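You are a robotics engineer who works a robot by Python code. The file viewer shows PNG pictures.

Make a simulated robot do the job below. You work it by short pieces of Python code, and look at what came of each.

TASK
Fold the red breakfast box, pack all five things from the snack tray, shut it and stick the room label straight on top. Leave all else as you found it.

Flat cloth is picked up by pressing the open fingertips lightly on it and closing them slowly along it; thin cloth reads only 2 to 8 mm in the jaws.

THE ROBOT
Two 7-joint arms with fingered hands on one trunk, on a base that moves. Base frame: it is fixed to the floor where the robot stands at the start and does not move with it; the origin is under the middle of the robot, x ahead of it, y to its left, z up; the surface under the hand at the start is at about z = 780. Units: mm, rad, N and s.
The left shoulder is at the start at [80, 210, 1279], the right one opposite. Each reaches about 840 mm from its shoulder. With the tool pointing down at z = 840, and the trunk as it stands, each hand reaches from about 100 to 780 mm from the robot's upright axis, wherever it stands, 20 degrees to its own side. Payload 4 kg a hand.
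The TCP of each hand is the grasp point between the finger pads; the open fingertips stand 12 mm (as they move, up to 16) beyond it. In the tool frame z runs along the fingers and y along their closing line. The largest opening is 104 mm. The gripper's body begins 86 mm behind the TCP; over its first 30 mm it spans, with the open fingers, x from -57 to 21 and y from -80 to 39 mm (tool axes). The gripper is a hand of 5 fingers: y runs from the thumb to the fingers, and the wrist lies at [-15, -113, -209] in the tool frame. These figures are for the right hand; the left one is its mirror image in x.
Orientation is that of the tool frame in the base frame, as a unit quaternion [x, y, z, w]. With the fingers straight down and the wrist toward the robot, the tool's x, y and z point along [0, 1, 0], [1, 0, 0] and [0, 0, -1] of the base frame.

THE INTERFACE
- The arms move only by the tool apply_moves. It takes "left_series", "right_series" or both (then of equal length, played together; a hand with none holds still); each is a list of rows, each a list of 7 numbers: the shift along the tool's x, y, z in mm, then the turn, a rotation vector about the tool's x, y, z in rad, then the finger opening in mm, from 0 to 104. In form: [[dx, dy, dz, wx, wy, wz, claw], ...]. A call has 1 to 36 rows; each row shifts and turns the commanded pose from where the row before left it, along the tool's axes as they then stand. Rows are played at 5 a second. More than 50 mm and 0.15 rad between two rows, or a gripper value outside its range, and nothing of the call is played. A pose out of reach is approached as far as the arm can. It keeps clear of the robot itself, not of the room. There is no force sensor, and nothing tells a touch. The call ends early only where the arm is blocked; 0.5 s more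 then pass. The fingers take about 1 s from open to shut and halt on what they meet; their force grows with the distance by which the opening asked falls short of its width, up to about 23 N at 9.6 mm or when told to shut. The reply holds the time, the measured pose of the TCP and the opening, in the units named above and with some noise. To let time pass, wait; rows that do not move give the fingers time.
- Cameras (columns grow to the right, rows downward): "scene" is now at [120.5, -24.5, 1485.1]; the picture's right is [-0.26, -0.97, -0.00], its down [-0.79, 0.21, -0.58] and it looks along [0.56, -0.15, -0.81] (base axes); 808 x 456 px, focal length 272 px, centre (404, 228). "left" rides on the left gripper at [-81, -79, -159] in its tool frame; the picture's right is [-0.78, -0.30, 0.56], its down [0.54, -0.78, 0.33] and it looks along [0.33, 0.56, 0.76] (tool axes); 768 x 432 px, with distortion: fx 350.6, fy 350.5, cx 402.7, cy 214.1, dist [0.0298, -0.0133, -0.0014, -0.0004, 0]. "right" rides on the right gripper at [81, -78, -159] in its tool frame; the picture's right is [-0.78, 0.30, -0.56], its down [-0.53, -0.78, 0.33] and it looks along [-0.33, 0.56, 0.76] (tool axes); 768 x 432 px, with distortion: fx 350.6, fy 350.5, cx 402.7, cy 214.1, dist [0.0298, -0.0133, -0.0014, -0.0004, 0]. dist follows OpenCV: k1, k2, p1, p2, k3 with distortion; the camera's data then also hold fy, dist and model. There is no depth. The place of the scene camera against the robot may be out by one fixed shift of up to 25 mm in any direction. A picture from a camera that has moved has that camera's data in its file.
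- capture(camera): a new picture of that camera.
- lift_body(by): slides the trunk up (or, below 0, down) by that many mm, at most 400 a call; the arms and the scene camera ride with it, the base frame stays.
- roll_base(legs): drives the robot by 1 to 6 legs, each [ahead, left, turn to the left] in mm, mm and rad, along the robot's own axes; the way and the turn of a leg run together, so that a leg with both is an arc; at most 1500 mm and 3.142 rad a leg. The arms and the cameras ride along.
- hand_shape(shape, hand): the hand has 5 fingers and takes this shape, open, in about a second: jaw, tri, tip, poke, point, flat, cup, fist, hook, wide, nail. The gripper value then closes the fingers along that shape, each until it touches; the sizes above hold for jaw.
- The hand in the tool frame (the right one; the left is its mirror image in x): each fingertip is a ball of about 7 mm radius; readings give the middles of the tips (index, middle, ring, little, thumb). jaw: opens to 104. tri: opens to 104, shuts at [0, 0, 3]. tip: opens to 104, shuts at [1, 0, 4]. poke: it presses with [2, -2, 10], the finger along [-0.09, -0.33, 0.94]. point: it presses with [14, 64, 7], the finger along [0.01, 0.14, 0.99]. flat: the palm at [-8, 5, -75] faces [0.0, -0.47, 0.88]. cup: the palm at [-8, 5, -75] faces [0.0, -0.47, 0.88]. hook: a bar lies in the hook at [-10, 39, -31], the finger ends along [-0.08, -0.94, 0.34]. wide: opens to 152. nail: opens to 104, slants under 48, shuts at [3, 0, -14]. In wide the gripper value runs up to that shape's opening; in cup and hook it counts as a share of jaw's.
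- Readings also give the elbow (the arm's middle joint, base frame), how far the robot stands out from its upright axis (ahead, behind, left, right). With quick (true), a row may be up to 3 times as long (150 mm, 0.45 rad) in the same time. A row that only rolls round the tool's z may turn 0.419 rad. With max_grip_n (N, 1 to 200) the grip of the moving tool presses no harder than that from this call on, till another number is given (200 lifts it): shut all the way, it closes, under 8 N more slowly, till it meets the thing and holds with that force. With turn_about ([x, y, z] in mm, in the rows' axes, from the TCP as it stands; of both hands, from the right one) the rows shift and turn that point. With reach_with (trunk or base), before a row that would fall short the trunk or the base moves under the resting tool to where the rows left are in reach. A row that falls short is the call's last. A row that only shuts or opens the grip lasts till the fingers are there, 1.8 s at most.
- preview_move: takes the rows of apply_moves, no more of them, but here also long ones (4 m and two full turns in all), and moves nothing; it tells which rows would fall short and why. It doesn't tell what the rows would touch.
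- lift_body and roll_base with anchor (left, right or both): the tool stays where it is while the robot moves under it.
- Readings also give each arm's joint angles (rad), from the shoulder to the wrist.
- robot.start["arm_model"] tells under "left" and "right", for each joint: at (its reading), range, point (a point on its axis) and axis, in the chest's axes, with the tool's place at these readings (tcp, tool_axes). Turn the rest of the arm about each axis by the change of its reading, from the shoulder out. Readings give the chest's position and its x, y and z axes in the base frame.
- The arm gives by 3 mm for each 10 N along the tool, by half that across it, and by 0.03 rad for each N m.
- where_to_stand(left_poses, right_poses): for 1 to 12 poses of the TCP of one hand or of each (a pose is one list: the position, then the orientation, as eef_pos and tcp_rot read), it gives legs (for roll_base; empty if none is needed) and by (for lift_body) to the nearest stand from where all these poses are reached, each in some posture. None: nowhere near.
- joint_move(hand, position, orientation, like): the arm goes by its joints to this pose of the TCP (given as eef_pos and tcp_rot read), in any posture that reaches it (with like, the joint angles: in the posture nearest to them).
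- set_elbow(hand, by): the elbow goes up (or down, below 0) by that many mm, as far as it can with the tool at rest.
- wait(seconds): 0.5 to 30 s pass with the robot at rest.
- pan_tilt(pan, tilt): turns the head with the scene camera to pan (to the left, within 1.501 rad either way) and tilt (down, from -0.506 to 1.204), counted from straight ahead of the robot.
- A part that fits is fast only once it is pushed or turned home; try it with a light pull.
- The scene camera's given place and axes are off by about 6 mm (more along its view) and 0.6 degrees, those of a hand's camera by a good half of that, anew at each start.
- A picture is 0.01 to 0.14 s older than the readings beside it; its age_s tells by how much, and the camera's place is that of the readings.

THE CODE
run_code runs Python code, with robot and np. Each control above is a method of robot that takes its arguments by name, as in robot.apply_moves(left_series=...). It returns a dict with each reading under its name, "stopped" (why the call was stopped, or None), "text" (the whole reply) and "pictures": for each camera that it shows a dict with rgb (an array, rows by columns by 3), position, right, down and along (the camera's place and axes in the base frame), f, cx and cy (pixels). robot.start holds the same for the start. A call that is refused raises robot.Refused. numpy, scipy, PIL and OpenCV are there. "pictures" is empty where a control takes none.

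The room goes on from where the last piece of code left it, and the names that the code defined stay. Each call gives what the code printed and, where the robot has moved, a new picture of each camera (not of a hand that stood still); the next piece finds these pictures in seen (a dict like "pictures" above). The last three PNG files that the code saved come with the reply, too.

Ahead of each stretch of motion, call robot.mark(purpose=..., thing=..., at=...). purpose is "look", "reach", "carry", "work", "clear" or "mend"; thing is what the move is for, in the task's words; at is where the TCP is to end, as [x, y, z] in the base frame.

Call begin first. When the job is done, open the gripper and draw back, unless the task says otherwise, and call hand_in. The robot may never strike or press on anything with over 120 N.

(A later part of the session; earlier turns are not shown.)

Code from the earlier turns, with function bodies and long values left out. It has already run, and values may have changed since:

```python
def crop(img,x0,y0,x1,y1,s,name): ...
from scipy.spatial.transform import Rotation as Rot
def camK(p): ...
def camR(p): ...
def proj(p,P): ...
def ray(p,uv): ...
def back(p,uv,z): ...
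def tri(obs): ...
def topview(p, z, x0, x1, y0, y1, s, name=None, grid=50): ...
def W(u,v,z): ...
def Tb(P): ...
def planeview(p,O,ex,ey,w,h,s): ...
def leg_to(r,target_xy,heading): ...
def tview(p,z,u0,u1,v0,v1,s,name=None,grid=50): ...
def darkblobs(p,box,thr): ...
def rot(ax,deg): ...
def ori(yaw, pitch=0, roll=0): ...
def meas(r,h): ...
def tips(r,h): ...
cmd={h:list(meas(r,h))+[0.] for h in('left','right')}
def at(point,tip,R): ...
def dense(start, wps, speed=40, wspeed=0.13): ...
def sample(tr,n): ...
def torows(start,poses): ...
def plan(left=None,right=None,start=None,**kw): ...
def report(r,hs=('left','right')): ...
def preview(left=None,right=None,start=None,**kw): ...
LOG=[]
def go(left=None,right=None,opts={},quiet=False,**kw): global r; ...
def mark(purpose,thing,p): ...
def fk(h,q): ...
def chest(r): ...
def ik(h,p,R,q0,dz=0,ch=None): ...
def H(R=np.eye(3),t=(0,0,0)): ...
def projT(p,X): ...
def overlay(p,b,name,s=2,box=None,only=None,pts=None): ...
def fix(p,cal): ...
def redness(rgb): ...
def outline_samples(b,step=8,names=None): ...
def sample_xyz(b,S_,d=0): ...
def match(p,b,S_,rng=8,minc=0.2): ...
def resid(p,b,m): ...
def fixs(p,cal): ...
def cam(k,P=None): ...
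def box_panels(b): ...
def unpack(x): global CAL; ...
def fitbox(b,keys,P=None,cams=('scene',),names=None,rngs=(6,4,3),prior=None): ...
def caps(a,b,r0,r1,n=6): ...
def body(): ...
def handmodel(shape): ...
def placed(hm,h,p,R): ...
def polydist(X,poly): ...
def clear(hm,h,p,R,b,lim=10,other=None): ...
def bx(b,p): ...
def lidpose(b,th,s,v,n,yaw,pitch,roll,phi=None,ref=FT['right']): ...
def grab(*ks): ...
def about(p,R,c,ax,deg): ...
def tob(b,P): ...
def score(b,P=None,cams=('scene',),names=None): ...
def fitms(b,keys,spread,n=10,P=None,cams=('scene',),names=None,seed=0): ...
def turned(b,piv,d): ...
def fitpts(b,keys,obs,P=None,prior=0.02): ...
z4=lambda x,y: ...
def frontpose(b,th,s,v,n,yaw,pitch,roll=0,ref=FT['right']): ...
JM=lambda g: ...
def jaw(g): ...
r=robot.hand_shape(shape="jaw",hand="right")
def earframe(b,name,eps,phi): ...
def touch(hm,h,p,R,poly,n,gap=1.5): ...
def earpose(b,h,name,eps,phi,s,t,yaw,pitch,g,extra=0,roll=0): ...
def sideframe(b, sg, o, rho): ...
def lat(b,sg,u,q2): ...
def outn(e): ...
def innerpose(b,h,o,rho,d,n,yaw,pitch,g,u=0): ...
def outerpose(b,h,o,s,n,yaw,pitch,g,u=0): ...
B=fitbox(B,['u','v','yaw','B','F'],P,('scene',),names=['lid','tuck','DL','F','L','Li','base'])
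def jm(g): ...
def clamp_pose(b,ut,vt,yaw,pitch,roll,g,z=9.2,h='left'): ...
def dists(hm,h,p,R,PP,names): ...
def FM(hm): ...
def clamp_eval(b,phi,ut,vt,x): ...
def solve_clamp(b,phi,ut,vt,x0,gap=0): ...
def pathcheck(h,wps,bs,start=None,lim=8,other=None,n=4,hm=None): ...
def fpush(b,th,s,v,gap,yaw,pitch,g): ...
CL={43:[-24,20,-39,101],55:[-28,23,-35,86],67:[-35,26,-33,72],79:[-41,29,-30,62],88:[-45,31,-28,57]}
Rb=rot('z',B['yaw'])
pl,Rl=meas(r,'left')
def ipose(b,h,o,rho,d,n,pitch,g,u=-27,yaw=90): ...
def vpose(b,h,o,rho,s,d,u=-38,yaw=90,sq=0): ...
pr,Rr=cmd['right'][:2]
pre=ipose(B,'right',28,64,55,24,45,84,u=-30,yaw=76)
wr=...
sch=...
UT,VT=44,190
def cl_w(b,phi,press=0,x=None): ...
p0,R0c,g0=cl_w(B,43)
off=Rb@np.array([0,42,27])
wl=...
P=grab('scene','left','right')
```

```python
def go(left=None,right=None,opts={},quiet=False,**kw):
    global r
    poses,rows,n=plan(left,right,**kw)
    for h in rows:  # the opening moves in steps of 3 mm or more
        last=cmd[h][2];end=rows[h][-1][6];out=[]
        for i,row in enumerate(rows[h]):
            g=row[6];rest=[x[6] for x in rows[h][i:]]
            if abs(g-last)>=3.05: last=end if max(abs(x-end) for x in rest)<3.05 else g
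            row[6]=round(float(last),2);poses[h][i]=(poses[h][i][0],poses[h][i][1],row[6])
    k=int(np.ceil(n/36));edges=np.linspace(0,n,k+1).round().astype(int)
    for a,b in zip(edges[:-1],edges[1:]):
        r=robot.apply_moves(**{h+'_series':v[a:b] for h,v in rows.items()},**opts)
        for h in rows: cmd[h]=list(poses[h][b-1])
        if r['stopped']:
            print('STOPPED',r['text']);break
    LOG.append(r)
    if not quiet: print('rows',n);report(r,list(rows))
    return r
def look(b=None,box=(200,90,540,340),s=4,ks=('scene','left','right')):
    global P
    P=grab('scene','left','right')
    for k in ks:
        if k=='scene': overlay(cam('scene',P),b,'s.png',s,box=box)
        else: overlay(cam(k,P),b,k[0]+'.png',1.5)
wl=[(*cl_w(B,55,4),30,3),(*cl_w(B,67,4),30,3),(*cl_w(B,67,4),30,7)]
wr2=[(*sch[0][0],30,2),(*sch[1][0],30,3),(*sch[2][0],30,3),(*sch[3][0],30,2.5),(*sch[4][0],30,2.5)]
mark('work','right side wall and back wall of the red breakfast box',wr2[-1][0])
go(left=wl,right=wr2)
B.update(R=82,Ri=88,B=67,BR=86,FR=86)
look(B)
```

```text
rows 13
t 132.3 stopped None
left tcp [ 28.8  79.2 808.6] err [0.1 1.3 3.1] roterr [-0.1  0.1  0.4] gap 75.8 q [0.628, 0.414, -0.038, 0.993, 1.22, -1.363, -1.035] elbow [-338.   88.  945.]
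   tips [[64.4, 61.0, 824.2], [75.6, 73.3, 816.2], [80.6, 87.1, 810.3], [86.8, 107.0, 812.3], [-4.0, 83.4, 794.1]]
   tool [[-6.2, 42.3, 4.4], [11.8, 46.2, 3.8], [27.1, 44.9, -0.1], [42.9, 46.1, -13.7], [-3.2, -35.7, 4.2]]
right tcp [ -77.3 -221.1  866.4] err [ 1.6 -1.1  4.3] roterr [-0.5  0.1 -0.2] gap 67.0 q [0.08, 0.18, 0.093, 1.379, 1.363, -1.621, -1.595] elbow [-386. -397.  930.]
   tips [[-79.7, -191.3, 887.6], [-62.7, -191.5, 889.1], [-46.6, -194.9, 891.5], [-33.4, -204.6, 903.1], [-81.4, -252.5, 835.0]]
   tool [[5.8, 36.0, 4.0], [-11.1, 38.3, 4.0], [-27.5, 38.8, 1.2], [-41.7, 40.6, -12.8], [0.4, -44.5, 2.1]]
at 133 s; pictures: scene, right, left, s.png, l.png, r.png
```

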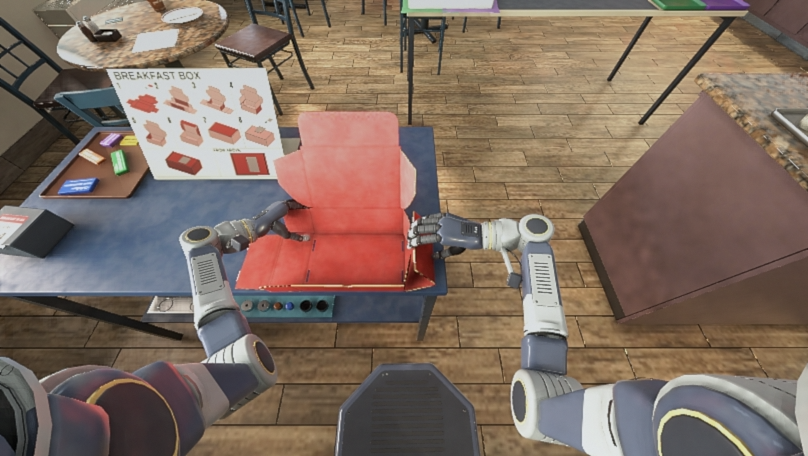

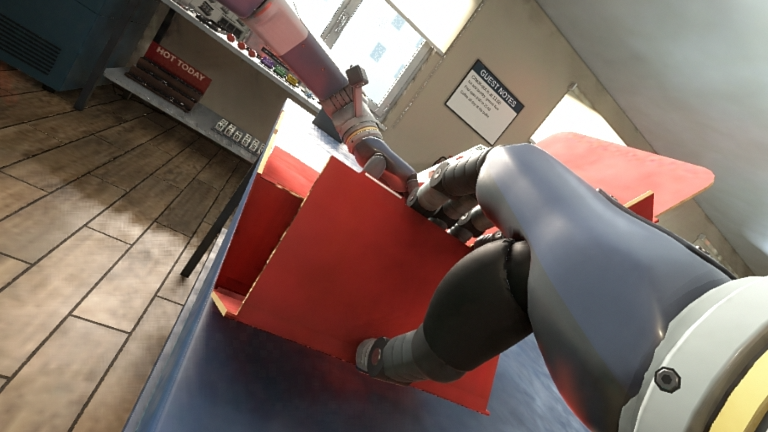

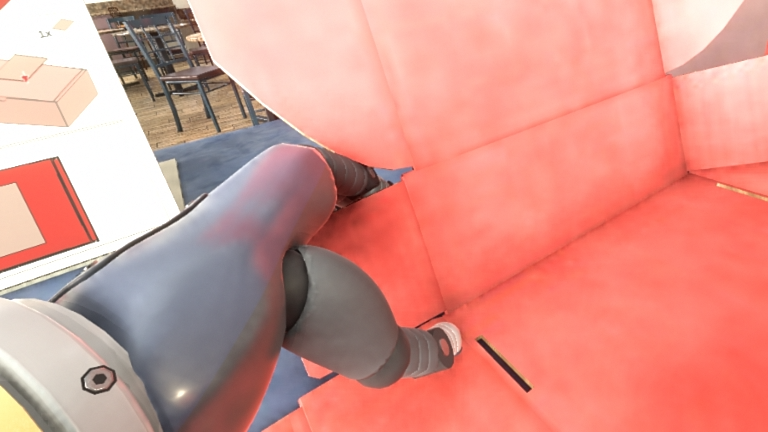

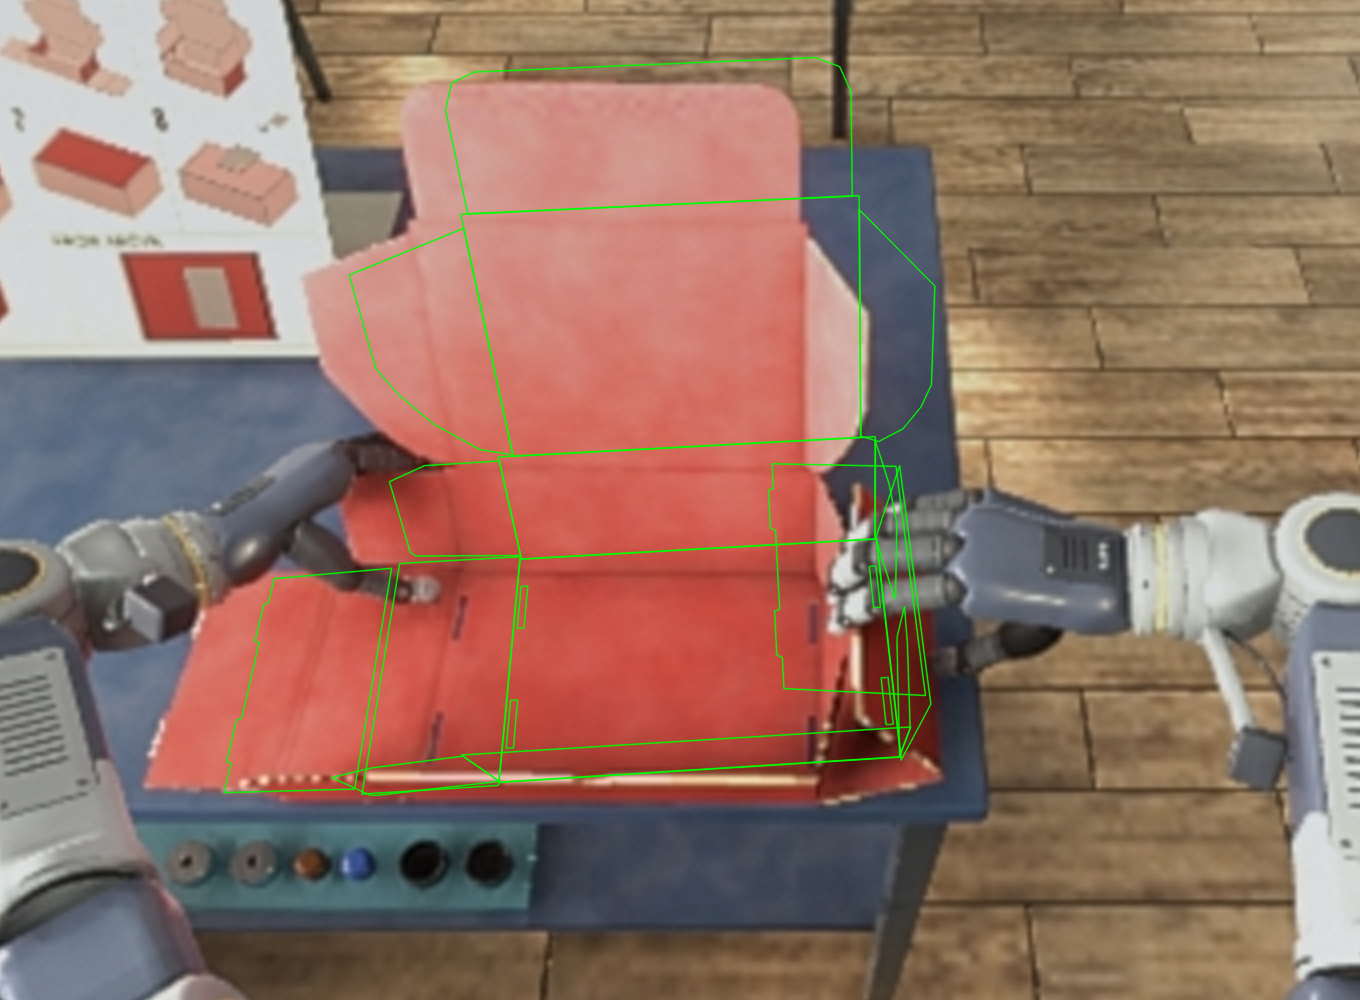

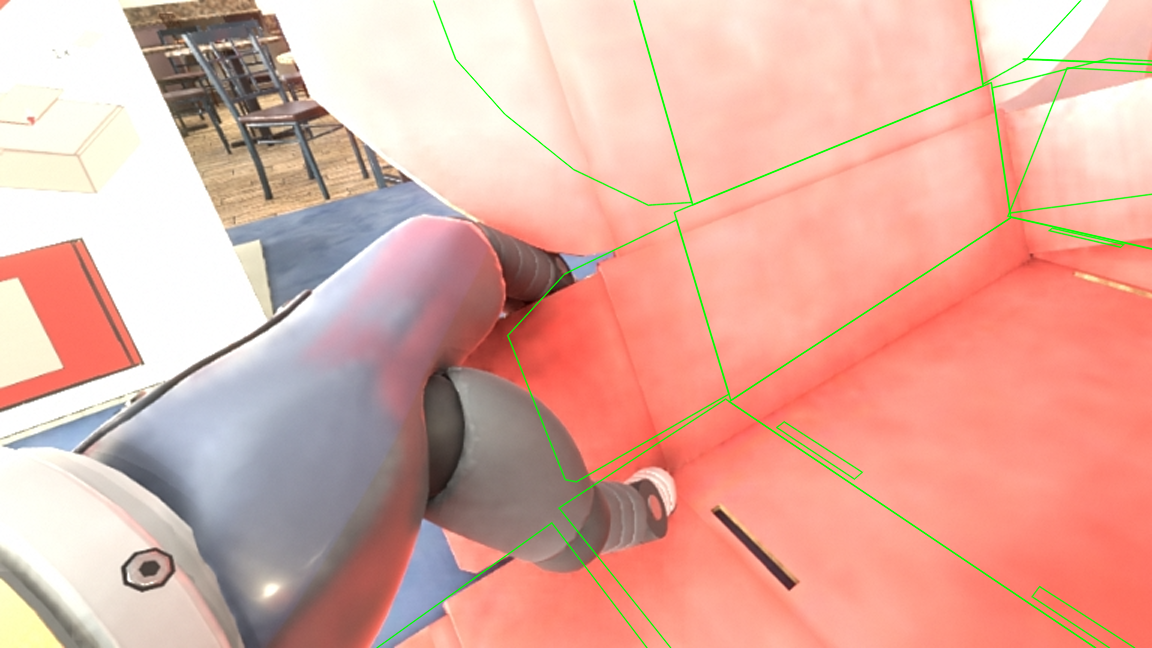

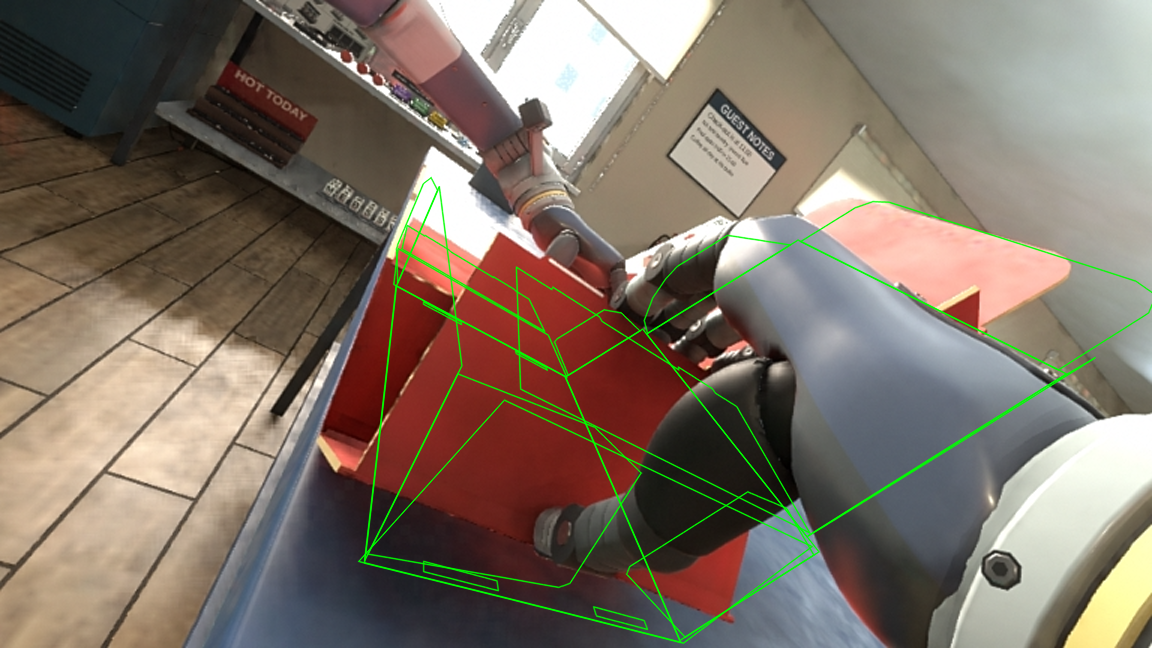

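```python
b2=dict(B,u=-60,v=-60,yaw=-0.5,B=64,R=40,Ri=80,F=80,FR=78,BR=78)
b2=fitbox(b2,['u','v','yaw','B','F'],P,('scene',),names=['lid','tuck','DL','F','L','Li','base','FL'],rngs=(8,5,3))
b2=fitbox(b2,['u','v','yaw','B','F','R','Ri','FR','BR','BL','DL'],P,('scene','left','right'),rngs=(6,4,3))
overlay(cam('scene',P),b2,'s.png',5,box=(220,90,480,320))
overlay(cam('left',P),b2,'l.png',1.5);overlay(cam('right',P),b2,'r.png',1.5)
print(tob(b2,tips(r,'left')).round(1));print(tob(b2,tips(r,'right')).round(1))
```

```text
{'u': -66.3, 'v': -59.7, 'yaw': -1.0, 'B': 64.2, 'F': 70.8} [(269, np.float64(0.4))]
{'u': -65.1, 'v': -60.1, 'yaw': -0.4, 'B': 65.4, 'F': 70.0, 'R': 38.3, 'Ri': 83.3, 'FR': 24.4, 'BR': 86.0, 'BL': -6.5, 'DL': -4.9} [(408, np.float64(0.68)), (35, np.float64(2.27)), (215, np.float64(1.47))]
[[128.7 122.   42.9]
 [139.8 134.4  34.9]
 [144.6 148.3  29. ]
 [150.7 168.1  31. ]
 [ 60.1 143.9  12.8]]
[[ -13.7 -131.3  106.3]
 [   3.3 -131.4  107.8]
 [  19.4 -134.7  110.2]
 [  32.7 -144.2  121.8]
 [ -15.  -192.5   53.7]]
at 133 s; pictures: s.png, l.png, r.png
```

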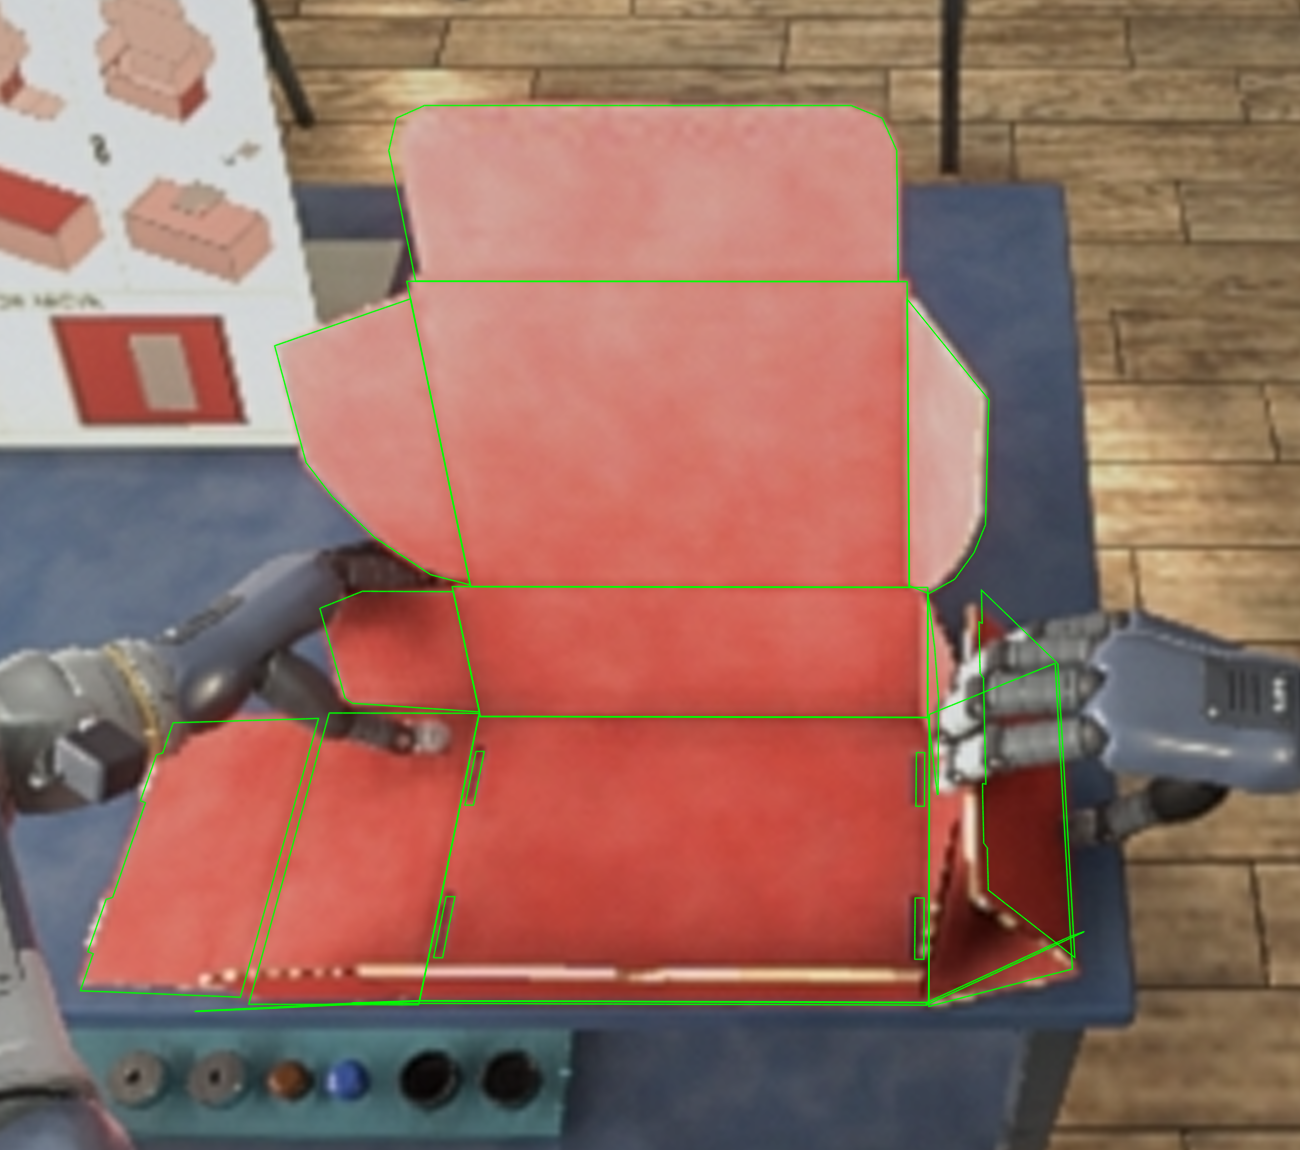

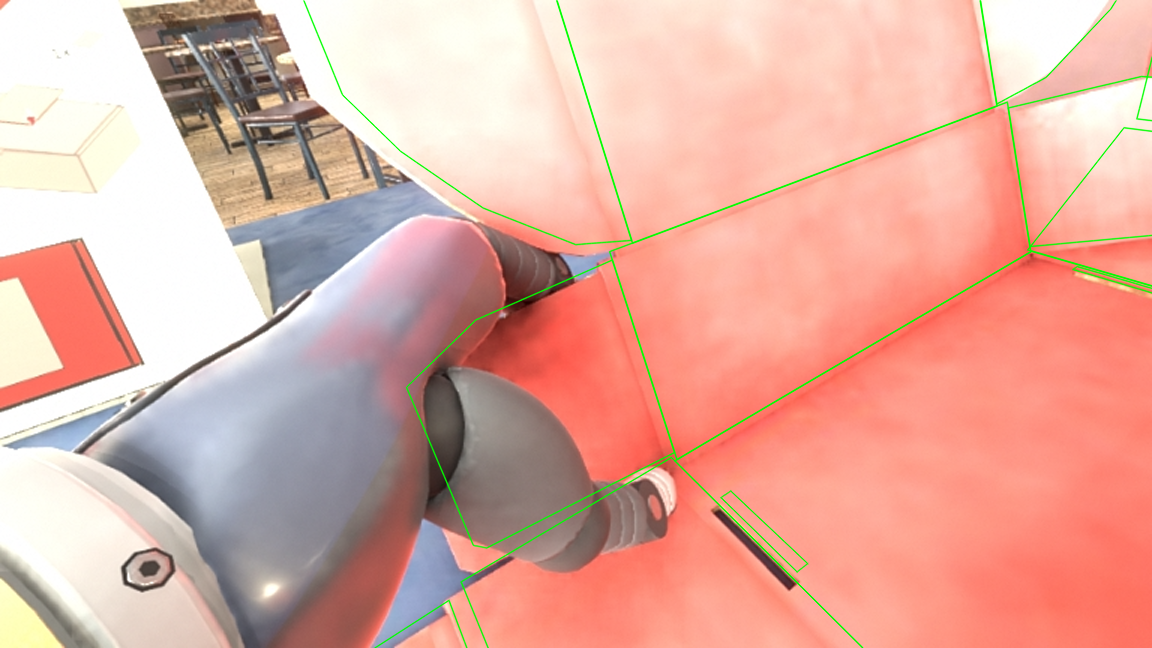

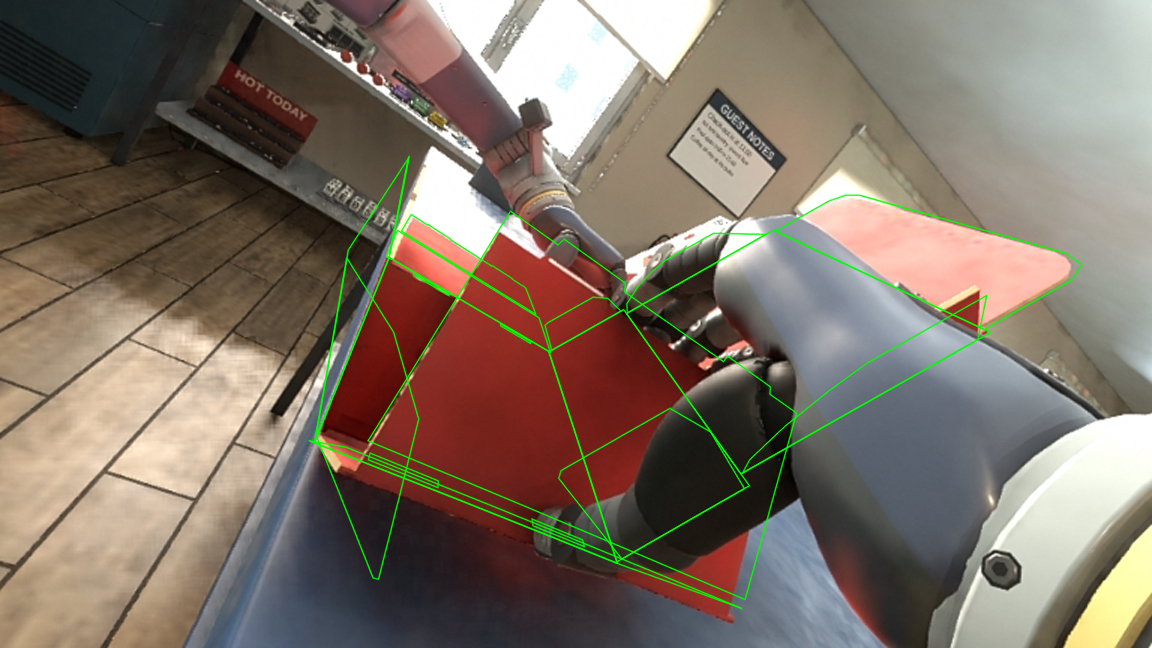

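```python
B.update(u=-66.5,v=-58,yaw=-0.8,B=65,F=80,FR=80,BR=82,R=34,Ri=86,BL=-4,DL=-2)
def earpinch(b,phi,vT,cT,roll,dphi=0,yaw=0,n=0):
    Q=rot('z',b['yaw'])@rot('y',90-phi)
    p=bx(b,(81.4,0,0))+Q@np.array([n,vT,cT]);R=rot('z',b['yaw'])@rot('y',90-phi-dphi)@ori(yaw,0,roll)
    return p,R
def clr(hm,h,p,R,b,names,parts=None):
    S_=placed(hm,h,p,R);PP=box_panels(b);o={}
    for n in names:
        d=polydist(S_[:,:3],PP[n])-S_[:,3]-1.5
        if parts: d=np.where([k in parts for k in hm[0]],d,999)
        o[n]=(hm[0][d.argmin()],round(d.min()))
    return o
for roll in(-45,-55,-65):
  for vT,cT in((135,48),(135,56),(145,52)):
    for dphi,yaw in((10,-8),):
        p,R=earpinch(B,65,vT,cT,roll,dphi,yaw)
        q,e,_=ik('left',p,R,np.array(r['left_joint angles']))
        S_=placed(jm(40),'left',p,R)
        print(roll,vT,cT,clr(jm(3),'left',p,R,B,('BL','DL'),('palm','thenar','flange','cam')),clr(jm(3),'left',p,R,B,('DL',)),'table g40 %.0f'%((S_[:,2]-S_[:,3]).min()-780),round(e,1),q.round(2))
```

```text
-45 135 48 {'BL': ('palm', 12), 'DL': ('palm', 2)} {'DL': ('palm', 2)} table g40 10 0.0 [ 0.56  0.65 -0.15  0.86  0.91 -1.51 -0.28]
-45 135 56 {'BL': ('palm', 17), 'DL': ('palm', -2)} {'DL': ('palm', -2)} table g40 17 0.0 [ 0.56  0.67 -0.15  0.87  0.91 -1.51 -0.27]
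-45 145 52 {'BL': ('palm', 20), 'DL': ('palm', 7)} {'DL': ('palm', 7)} table g40 14 0.0 [ 0.58  0.68 -0.15  0.84  0.92 -1.52 -0.3 ]
-55 135 48 {'BL': ('palm', 6), 'DL': ('palm', 15)} {'DL': ('palm', 15)} table g40 4 0.0 [ 0.58  0.69 -0.11  0.71  1.03 -1.52 -0.31]
-55 135 56 {'BL': ('palm', 12), 'DL': ('palm', 11)} {'DL': ('palm', 11)} table g40 11 0.0 [ 0.58  0.7  -0.11  0.72  1.03 -1.52 -0.29]
-55 145 52 {'BL': ('palm', 15), 'DL': ('palm', 20)} {'DL': ('palm', 20)} table g40 8 0.0 [ 0.6   0.71 -0.12  0.68  1.03 -1.53 -0.32]
-65 135 48 {'BL': ('palm', 2), 'DL': ('palm', 28)} {'DL': ('index', 23)} table g40 -2 0.0 [ 0.6   0.73 -0.08  0.54  1.14 -1.53 -0.35]
-65 135 56 {'BL': ('palm', 6), 'DL': ('palm', 23)} {'DL': ('index', 16)} table g40 6 0.0 [ 0.59  0.73 -0.08  0.55  1.14 -1.54 -0.33]
-65 145 52 {'BL': ('palm', 12), 'DL': ('palm', 33)} {'DL': ('index', 22)} table g40 2 0.0 [ 0.61  0.76 -0.08  0.49  1.14 -1.54 -0.37]
at 133 s; pictures: none, as the robot has not moved
```

```python
pf,Rf=earpinch(B,66,142,56,-53,8,-10)
pl,Rl=meas(r,'left')
pm=(pl+pf)/2+np.array([-3,6,4]);Rm=Rot.from_rotvec(0.5*Rot.from_matrix(Rf@Rl.T).as_rotvec()).as_matrix()@Rl
print(pl.round(),pf.round(),np.degrees(Rot.from_matrix(Rf@Rl.T).magnitude()))
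wl=[(pm,Rm,62),(pf,Rf,36)]
print(clear(jm(76),'left',pl,Rl,B,10))
pathcheck('left',wl,[B]*2,start=[pl,Rl,76],lim=10)
```

```text
[ 29.  79. 809.] [ 40.  83. 832.] 42.20032629775716
['middle/BL 6', 'index/DL -4', 'thumb/L 0', 'thumb/TABLE 3']
    0 0.25 ['palm/BL 9', 'index/DL -4', 'thumb/L 8']
    0 0.5 ['index/DL -1']
    0 0.75 ['index/DL 1']
0 [ 31.  87. 825.] 62 ['palm/DL 4'] ik 0.0 [ 0.62  0.56 -0.09  0.91  1.08 -1.46 -0.62]
    1 0.25 ['palm/DL 5']
    1 0.5 ['palm/DL 9']
1 [ 40.  83. 832.] 36 [] ik 0.0 [ 0.58  0.74 -0.12  0.67  1.01 -1.55 -0.32]
at 133 s; pictures: none, as the robot has not moved
```

```python
pm=pm+np.array([0,5,-2])
wl=[(pm,Rm,60,30),(pf,Rf,32,30),(pf,Rf,0,30,1)]
mark('mend','back wall of the red breakfast box',pf)
go(left=wl[:2],quiet=True)
r=robot.apply_moves(left_series=[[0,0,0,0,0,0,0]]);cmd['left'][2]=0;report(r)
look(B,(220,90,480,320),5)
```

```text
t 138.2 stopped None
left tcp [ 40.3  83.9 833.3] err [0.7 1.4 0.8] roterr [-0.2  0.   0.1] gap 0.0 q [0.6, 0.735, -0.154, 0.681, 1.037, -1.55, -0.321] elbow [-270.  134.  994.]
   tips [[50.1, 77.1, 832.0], [42.1, 88.2, 818.8], [40.1, 98.2, 810.4], [43.7, 117.5, 803.9], [35.8, 82.4, 833.4]]
   tool [[-4.1, 10.8, 3.0], [13.9, 4.8, 3.9], [26.8, 3.3, 1.2], [42.9, 4.9, -11.6], [-0.5, -4.0, 2.6]]
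right tcp [ -78.4 -220.2  864.4] err [ 0.6 -0.2  2.3] roterr [-0.2  0.1  0. ] gap 66.2 q [0.08, 0.176, 0.094, 1.372, 1.372, -1.621, -1.606] elbow [-388. -395.  931.]
   tips [[-81.1, -189.8, 886.5], [-64.0, -191.4, 885.6], [-47.1, -192.4, 892.0], [-32.7, -203.4, 902.3], [-81.7, -250.7, 832.6]]
   tool [[6.1, 37.0, 3.9], [-11.1, 36.6, 4.8], [-28.0, 41.6, 0.7], [-43.5, 41.7, -13.3], [-0.1, -44.1, 2.8]]
at 138 s; pictures: scene, left, s.png, l.png, r.png
```

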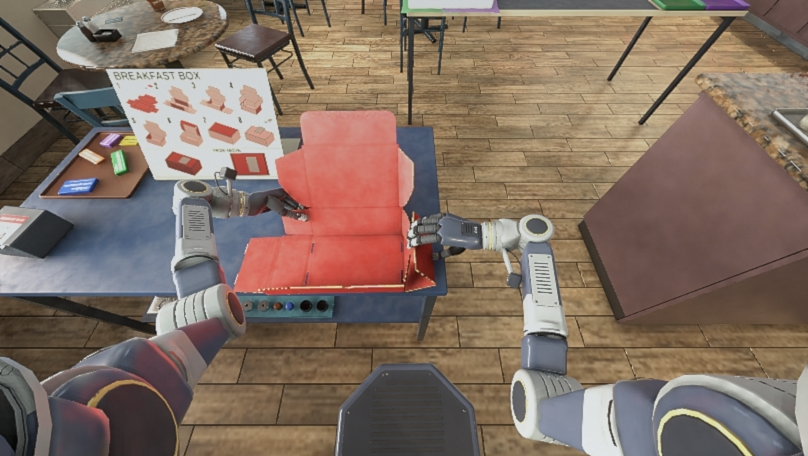

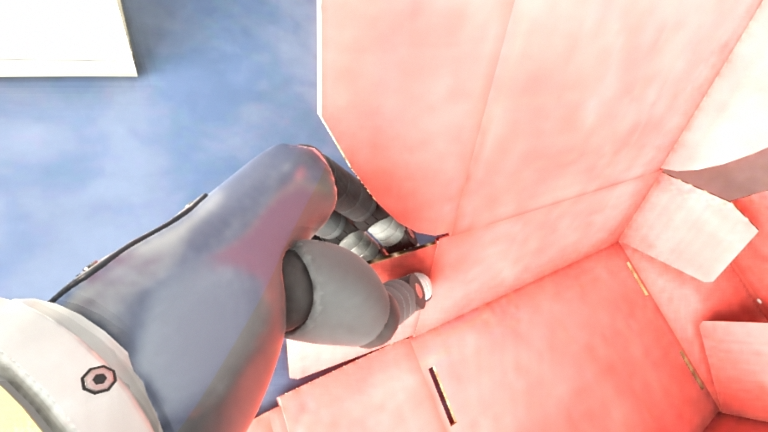

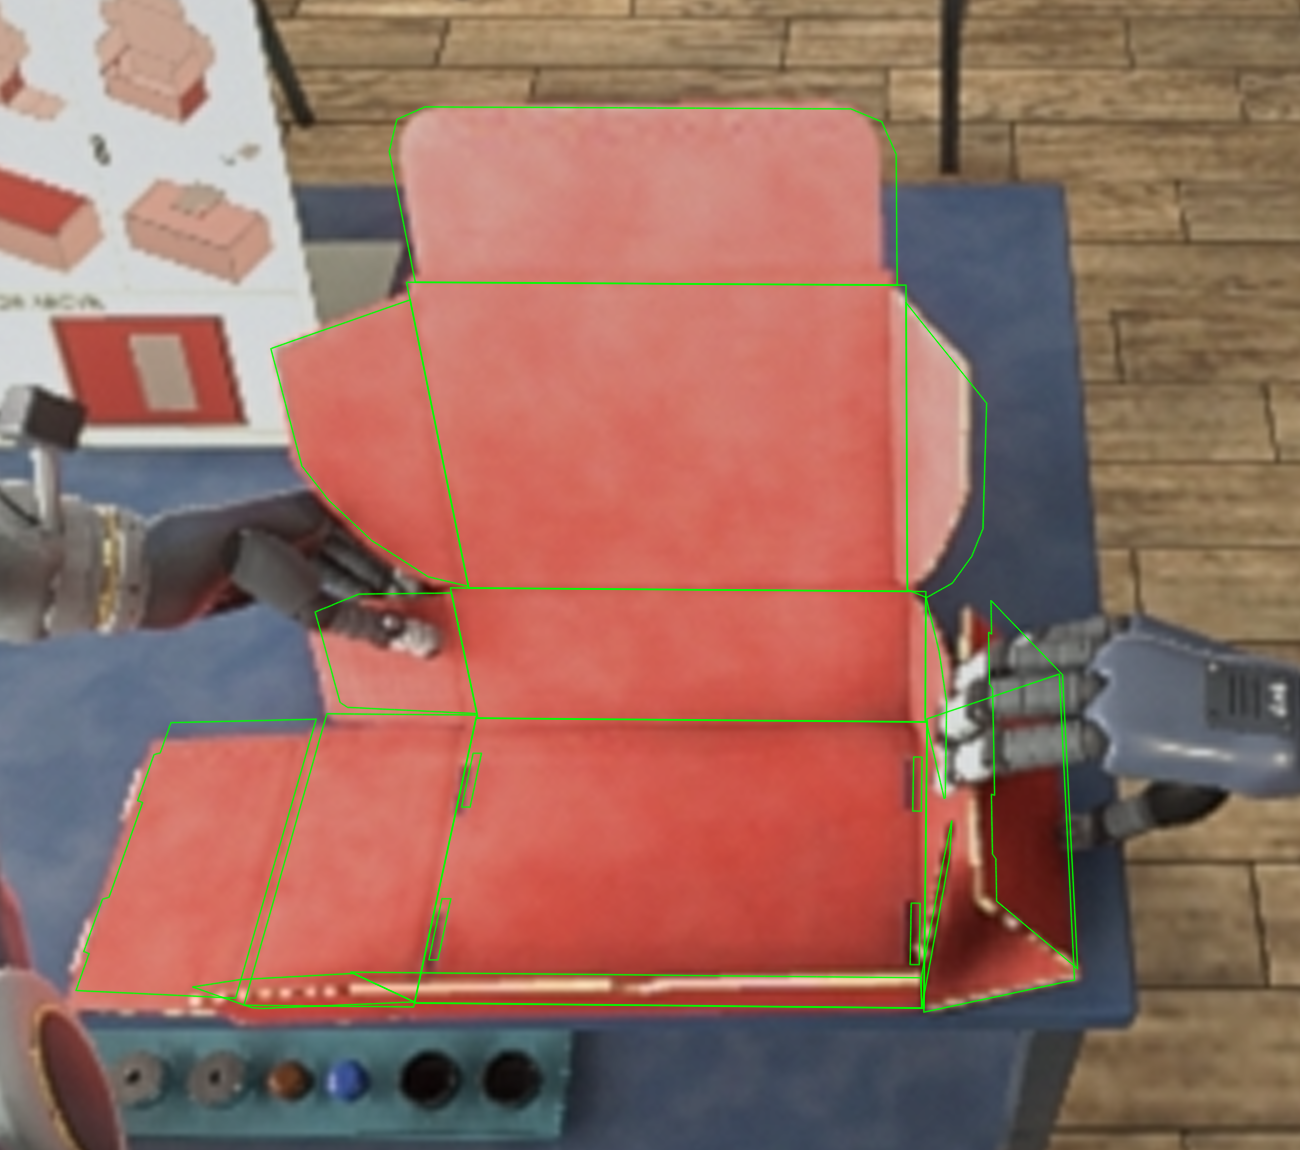

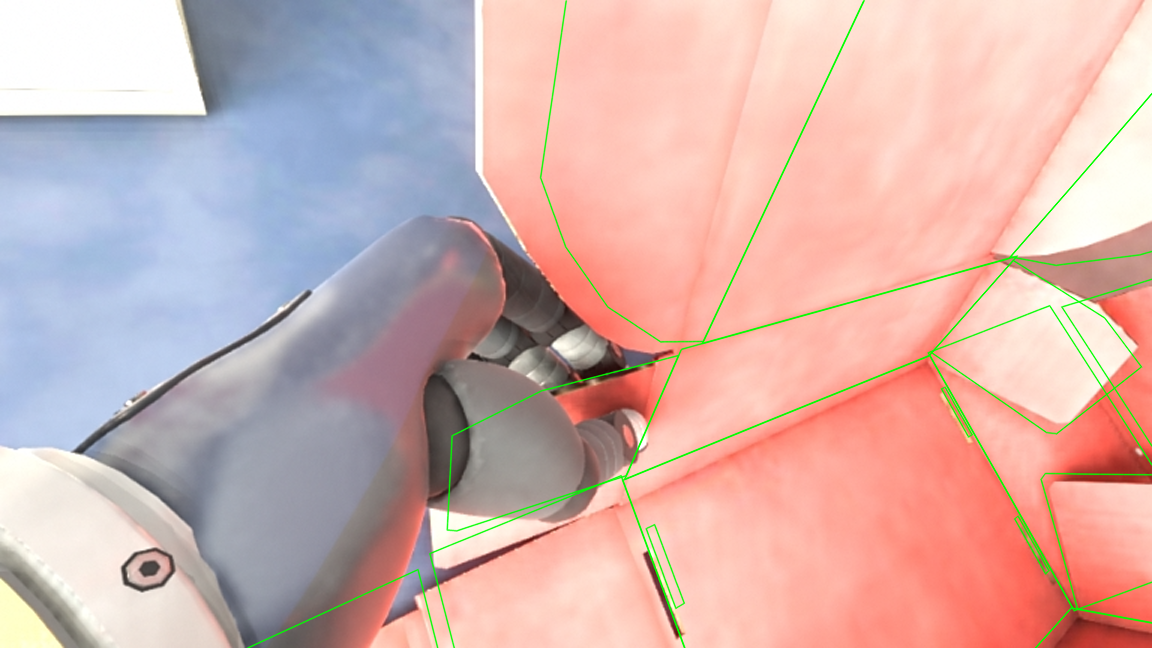

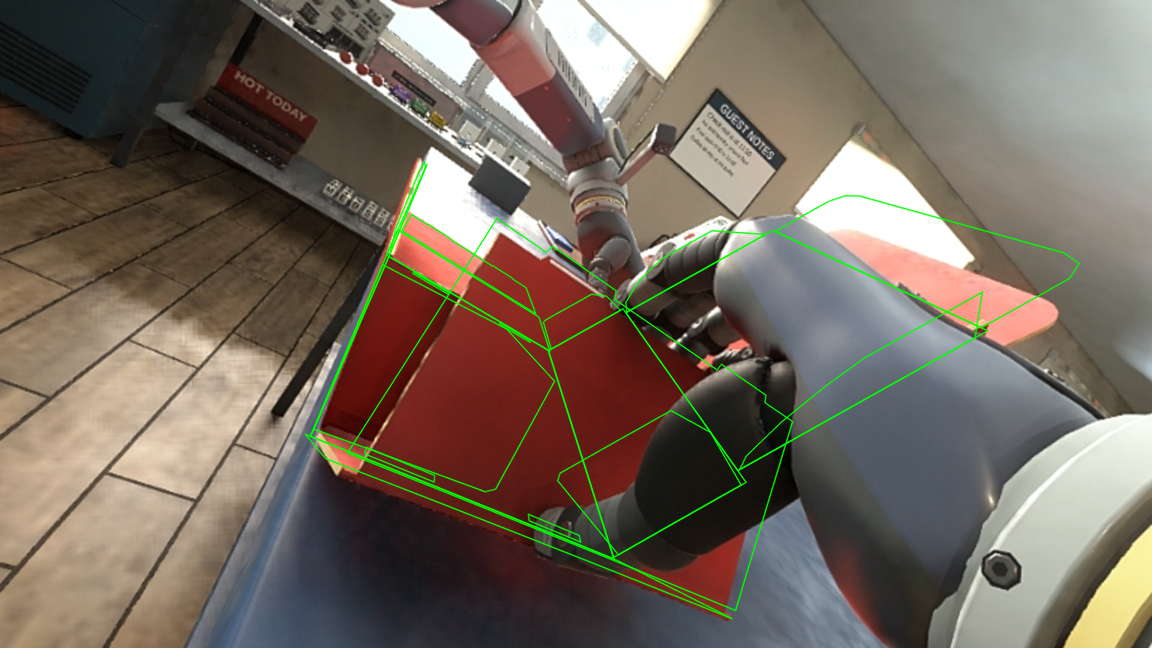

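```python
b2=dict(B,u=-71,v=-55,yaw=0.8,B=58,R=32,Ri=92,BL=0)
b2=fitbox(b2,['u','v','yaw','B','F'],P,('scene',),names=['lid','tuck','DL','F','L','Li','base','FL'],rngs=(8,5,3))
b2=fitbox(b2,['u','v','yaw','B','F','R','Ri','BL'],P,('scene','left'),rngs=(6,4,3))
overlay(cam('scene',P),b2,'s.png',5,box=(220,90,480,320))
overlay(cam('left',P),b2,'l.png',1.5);overlay(cam('right',P),b2,'r.png',1.5)
print(tob(b2,tips(r,'left')).round(1));print(tob(b2,tips(r,'right')).round(1))
```

```text
{'u': -71.2, 'v': -54.1, 'yaw': 0.4, 'B': 58.4, 'F': 71.0} [(276, np.float64(0.37))]
{'u': -71.3, 'v': -54.2, 'yaw': 0.5, 'B': 58.1, 'F': 71.0, 'R': 30.2, 'Ri': 110.2, 'BL': -2.2} [(423, np.float64(0.5)), (95, np.float64(0.98))]
[[122.5 130.3  50.7]
 [114.6 141.4  37.5]
 [112.7 151.4  29.1]
 [116.5 170.7  22.6]
 [108.3 135.6  52.1]]
[[ -11.  -135.5  105.2]
 [   6.1 -137.3  104.3]
 [  23.  -138.4  110.7]
 [  37.3 -149.6  121. ]
 [ -12.2 -196.4   51.3]]
at 138 s; pictures: s.png, l.png, r.png
```

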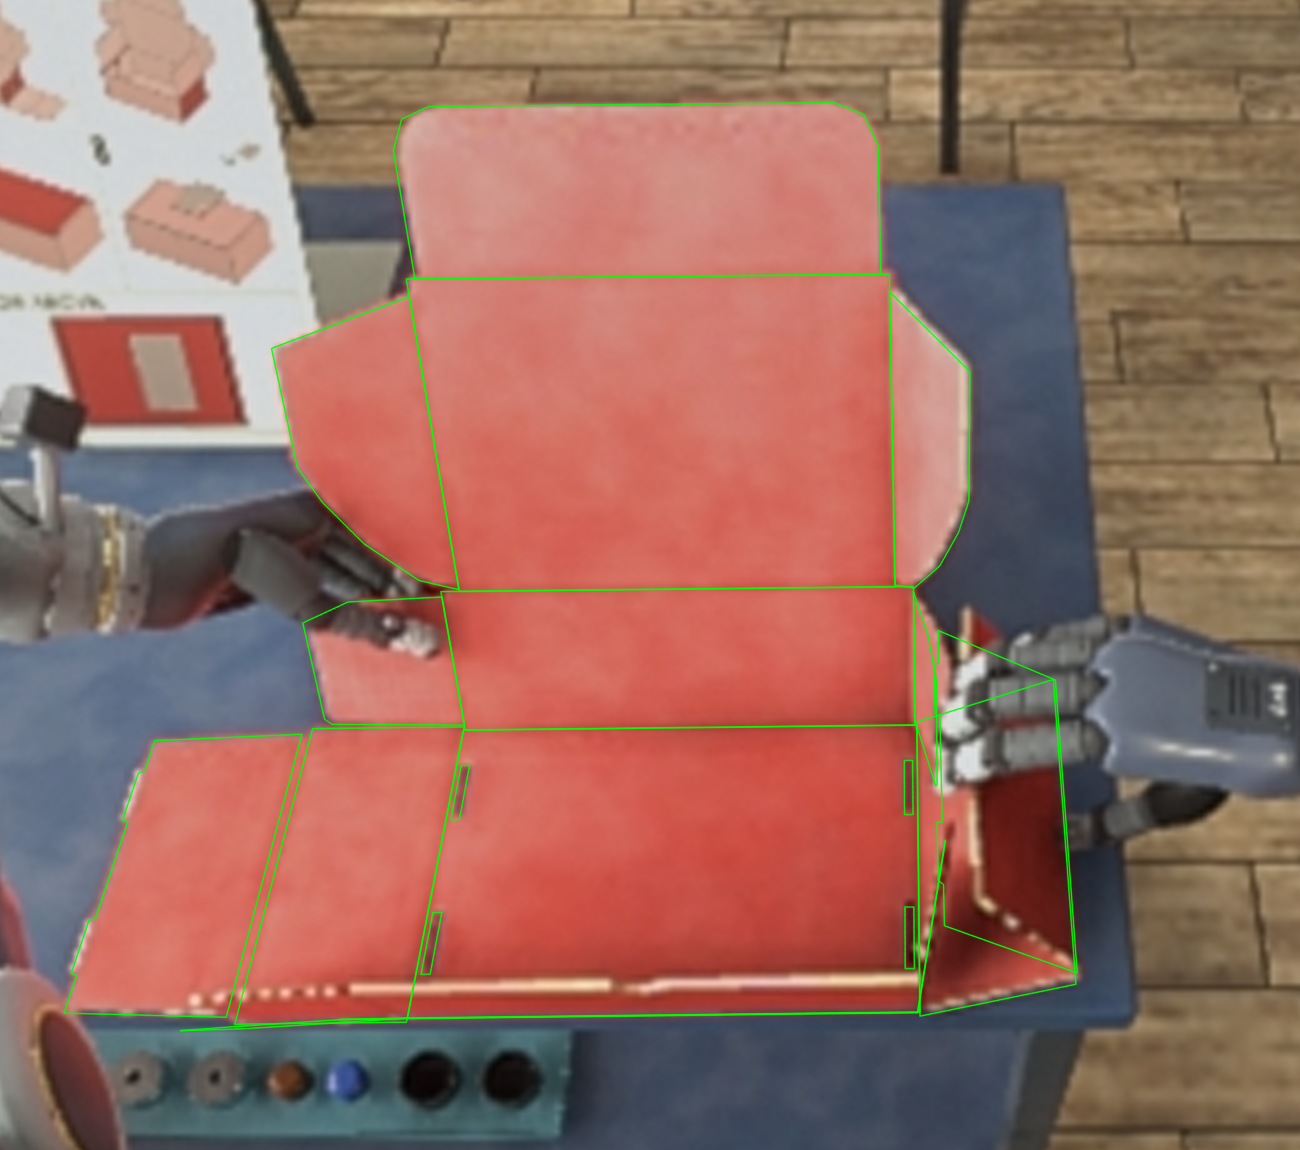

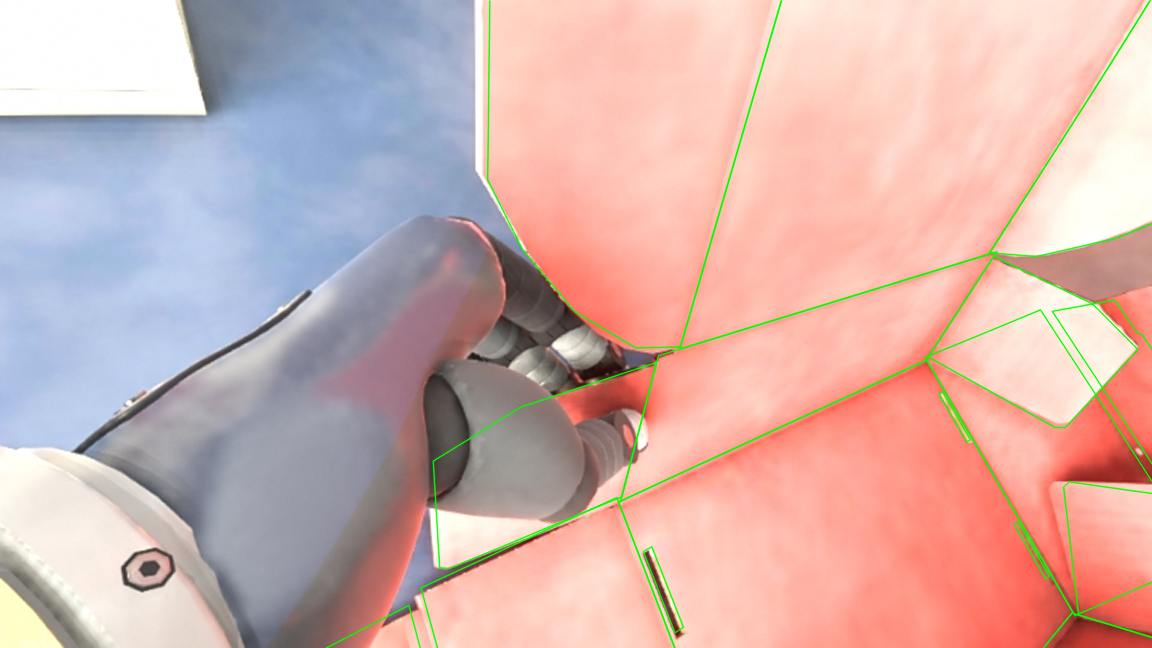

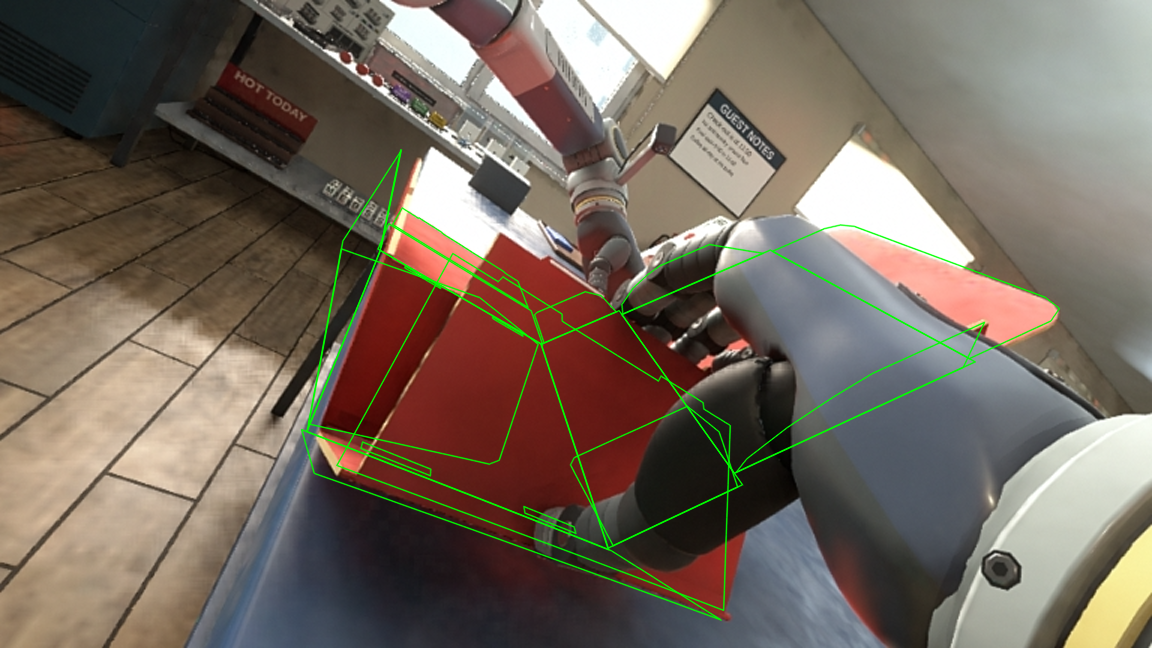

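```python
B.update(u=-71.3,v=-54.2,yaw=0.5,B=58,F=80,R=31,Ri=72,BL=-2,FR=80,BR=80)
def tpose(b,h,o,s,n,pitch,g,u=-40,yaw=80):
    sg=-1 if h=='right' else 1;_,h2,e,ei=sideframe(b,sg,o,0);R=ori(b['yaw']-sg*yaw,pitch)
    return at(lat(b,sg,u,e*s+outn(e)*n),jaw(g)[4],R),R,g
pr,Rr=meas(r,'right')
sch=[(tpose(B,'right',31,98,19,48,104,-25),31,72,58),
     (tpose(B,'right',31,84,18,50,104,-34),31,72,60),
     (tpose(B,'right',33,73,9,52,104,-40),33,72,63),
     (tpose(B,'right',50,69,9,55,104,-42),50,72,66),
     (tpose(B,'right',66,63,9,59,104,-44),66,72,66),
     (tpose(B,'right',80,57,9,62,104,-46),80,72,66),
     (vpose(B,'right',82,88,54,52,-46,80),82,88,66)]
pathcheck('right',[s[0] for s in sch],[dict(B,R=s[1],Ri=s[2],B=s[3]) for s in sch],start=[pr,Rr,66],lim=12,n=2)
```

```text
0 0.5 ['thumb/R 2', 'thumb/Ri 1']
0 [ -88. -235.  861.] 104 ['little/Ri 5'] ik 0.0 [ 0.12  0.12  0.14  1.34  1.46 -1.64 -1.69]
    1 0.5 ['thumb/R 11', 'little/Ri 6']
1 [ -97. -224.  856.] 104 ['thumb/R 9', 'index/Ri 6'] ik 0.0 [ 0.1   0.09  0.13  1.33  1.5  -1.62 -1.72]
    2 0.5 ['thumb/R 5', 'index/Ri 7']
2 [-104. -211.  862.] 104 ['thumb/R -2', 'thumb/Ri 0'] ik 0.0 [ 0.08  0.06  0.11  1.35  1.55 -1.58 -1.73]
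    3 0.5 ['thumb/R 11', 'little/Ri 2']
3 [-106. -198.  879.] 104 ['thumb/R 0', 'thumb/Ri 6'] ik 0.0 [ 0.06  0.04  0.09  1.38  1.61 -1.56 -1.72]
    4 0.5 ['thumb/R 10', 'index/Ri 6']
4 [-109. -184.  888.] 104 ['thumb/R 0', 'index/Ri 11'] ik 0.0 [ 0.03  0.03  0.08  1.37  1.68 -1.53 -1.75]
    5 0.5 ['thumb/FR 10', 'thumb/R 8']
5 [-112. -172.  890.] 104 ['thumb/FR 3', 'thumb/R 0'] ik 0.0 [ 0.01  0.02  0.06  1.34  1.75 -1.5  -1.79]
    6 0.5 ['thumb/FR 4', 'thumb/R 3']
6 [-112. -169.  862.] 63 ['thumb/FR 1', 'thumb/R 0', 'index/Ri 1'] ik 0.0 [-0.02  0.02  0.02  1.52  1.39 -1.41 -1.58]
at 138 s; pictures: none, as the robot has not moved
```

```python
LP=(cmd['left'][0].copy(),cmd['left'][1].copy());LB=dict(B)
def lturn(d,dz=-1.5):
    c=bx(LB,(81.4,0,0));Q=rot('z',LB['yaw'])@rot('y',-d)@rot('z',-LB['yaw'])
    return c+Q@(LP[0]-c)+[0,0,dz],Q@LP[1],0
sch[-1]=(vpose(B,'right',82,86,54,52,-46,80),82,86,66)
wr=[(*sch[0][0],20,3),(*sch[1][0],18),(*sch[2][0],14),(*sch[3][0],14),(*sch[4][0],14),(*sch[5][0],14),(*sch[6][0],14,3)]
wl=[(*lturn(8),30,5),(*lturn(8),30,8)]
mark('work','right side wall of the red breakfast box',wr[-1][0])
go(left=wl,right=wr)
B.update(R=82,Ri=86,B=66,BR=86,FR=86)
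look(B,(220,90,480,320),5)
```

```text
rows 13
t 141.3 stopped None
left tcp [ 31.7  83.3 833.3] err [-0.5  0.8 -1.4] roterr [-0.3 -0.1 -0. ] gap 0.0 q [0.625, 0.644, -0.124, 0.806, 1.075, -1.536, -0.417] elbow [-290.  123.  976.]
   tips [[39.3, 75.4, 835.8], [34.8, 88.0, 818.8], [34.1, 99.6, 811.3], [39.3, 116.8, 804.7], [26.5, 82.2, 833.5]]
   tool [[-6.7, 8.5, 3.0], [14.5, 4.0, 3.9], [27.4, 2.2, -0.7], [42.9, 4.9, -11.6], [-0.8, -4.9, 2.0]]
right tcp [-111.8 -168.6  867.5] err [-0.2  0.6  4.6] roterr [ 0.2 -0.1  0.1] gap 91.0 q [-0.019, 0.017, 0.03, 1.518, 1.421, -1.412, -1.583] elbow [-434. -393.  930.]
   tips [[-111.3, -128.4, 901.9], [-94.9, -129.6, 902.3], [-79.1, -139.9, 900.9], [-66.4, -151.7, 909.7], [-116.6, -199.2, 831.4]]
   tool [[6.0, 52.5, 3.0], [-10.4, 53.8, 3.8], [-27.6, 47.4, -0.4], [-42.1, 46.6, -13.4], [-0.2, -47.3, 4.3]]
at 141 s; pictures: scene, right, left, s.png, l.png, r.png
```

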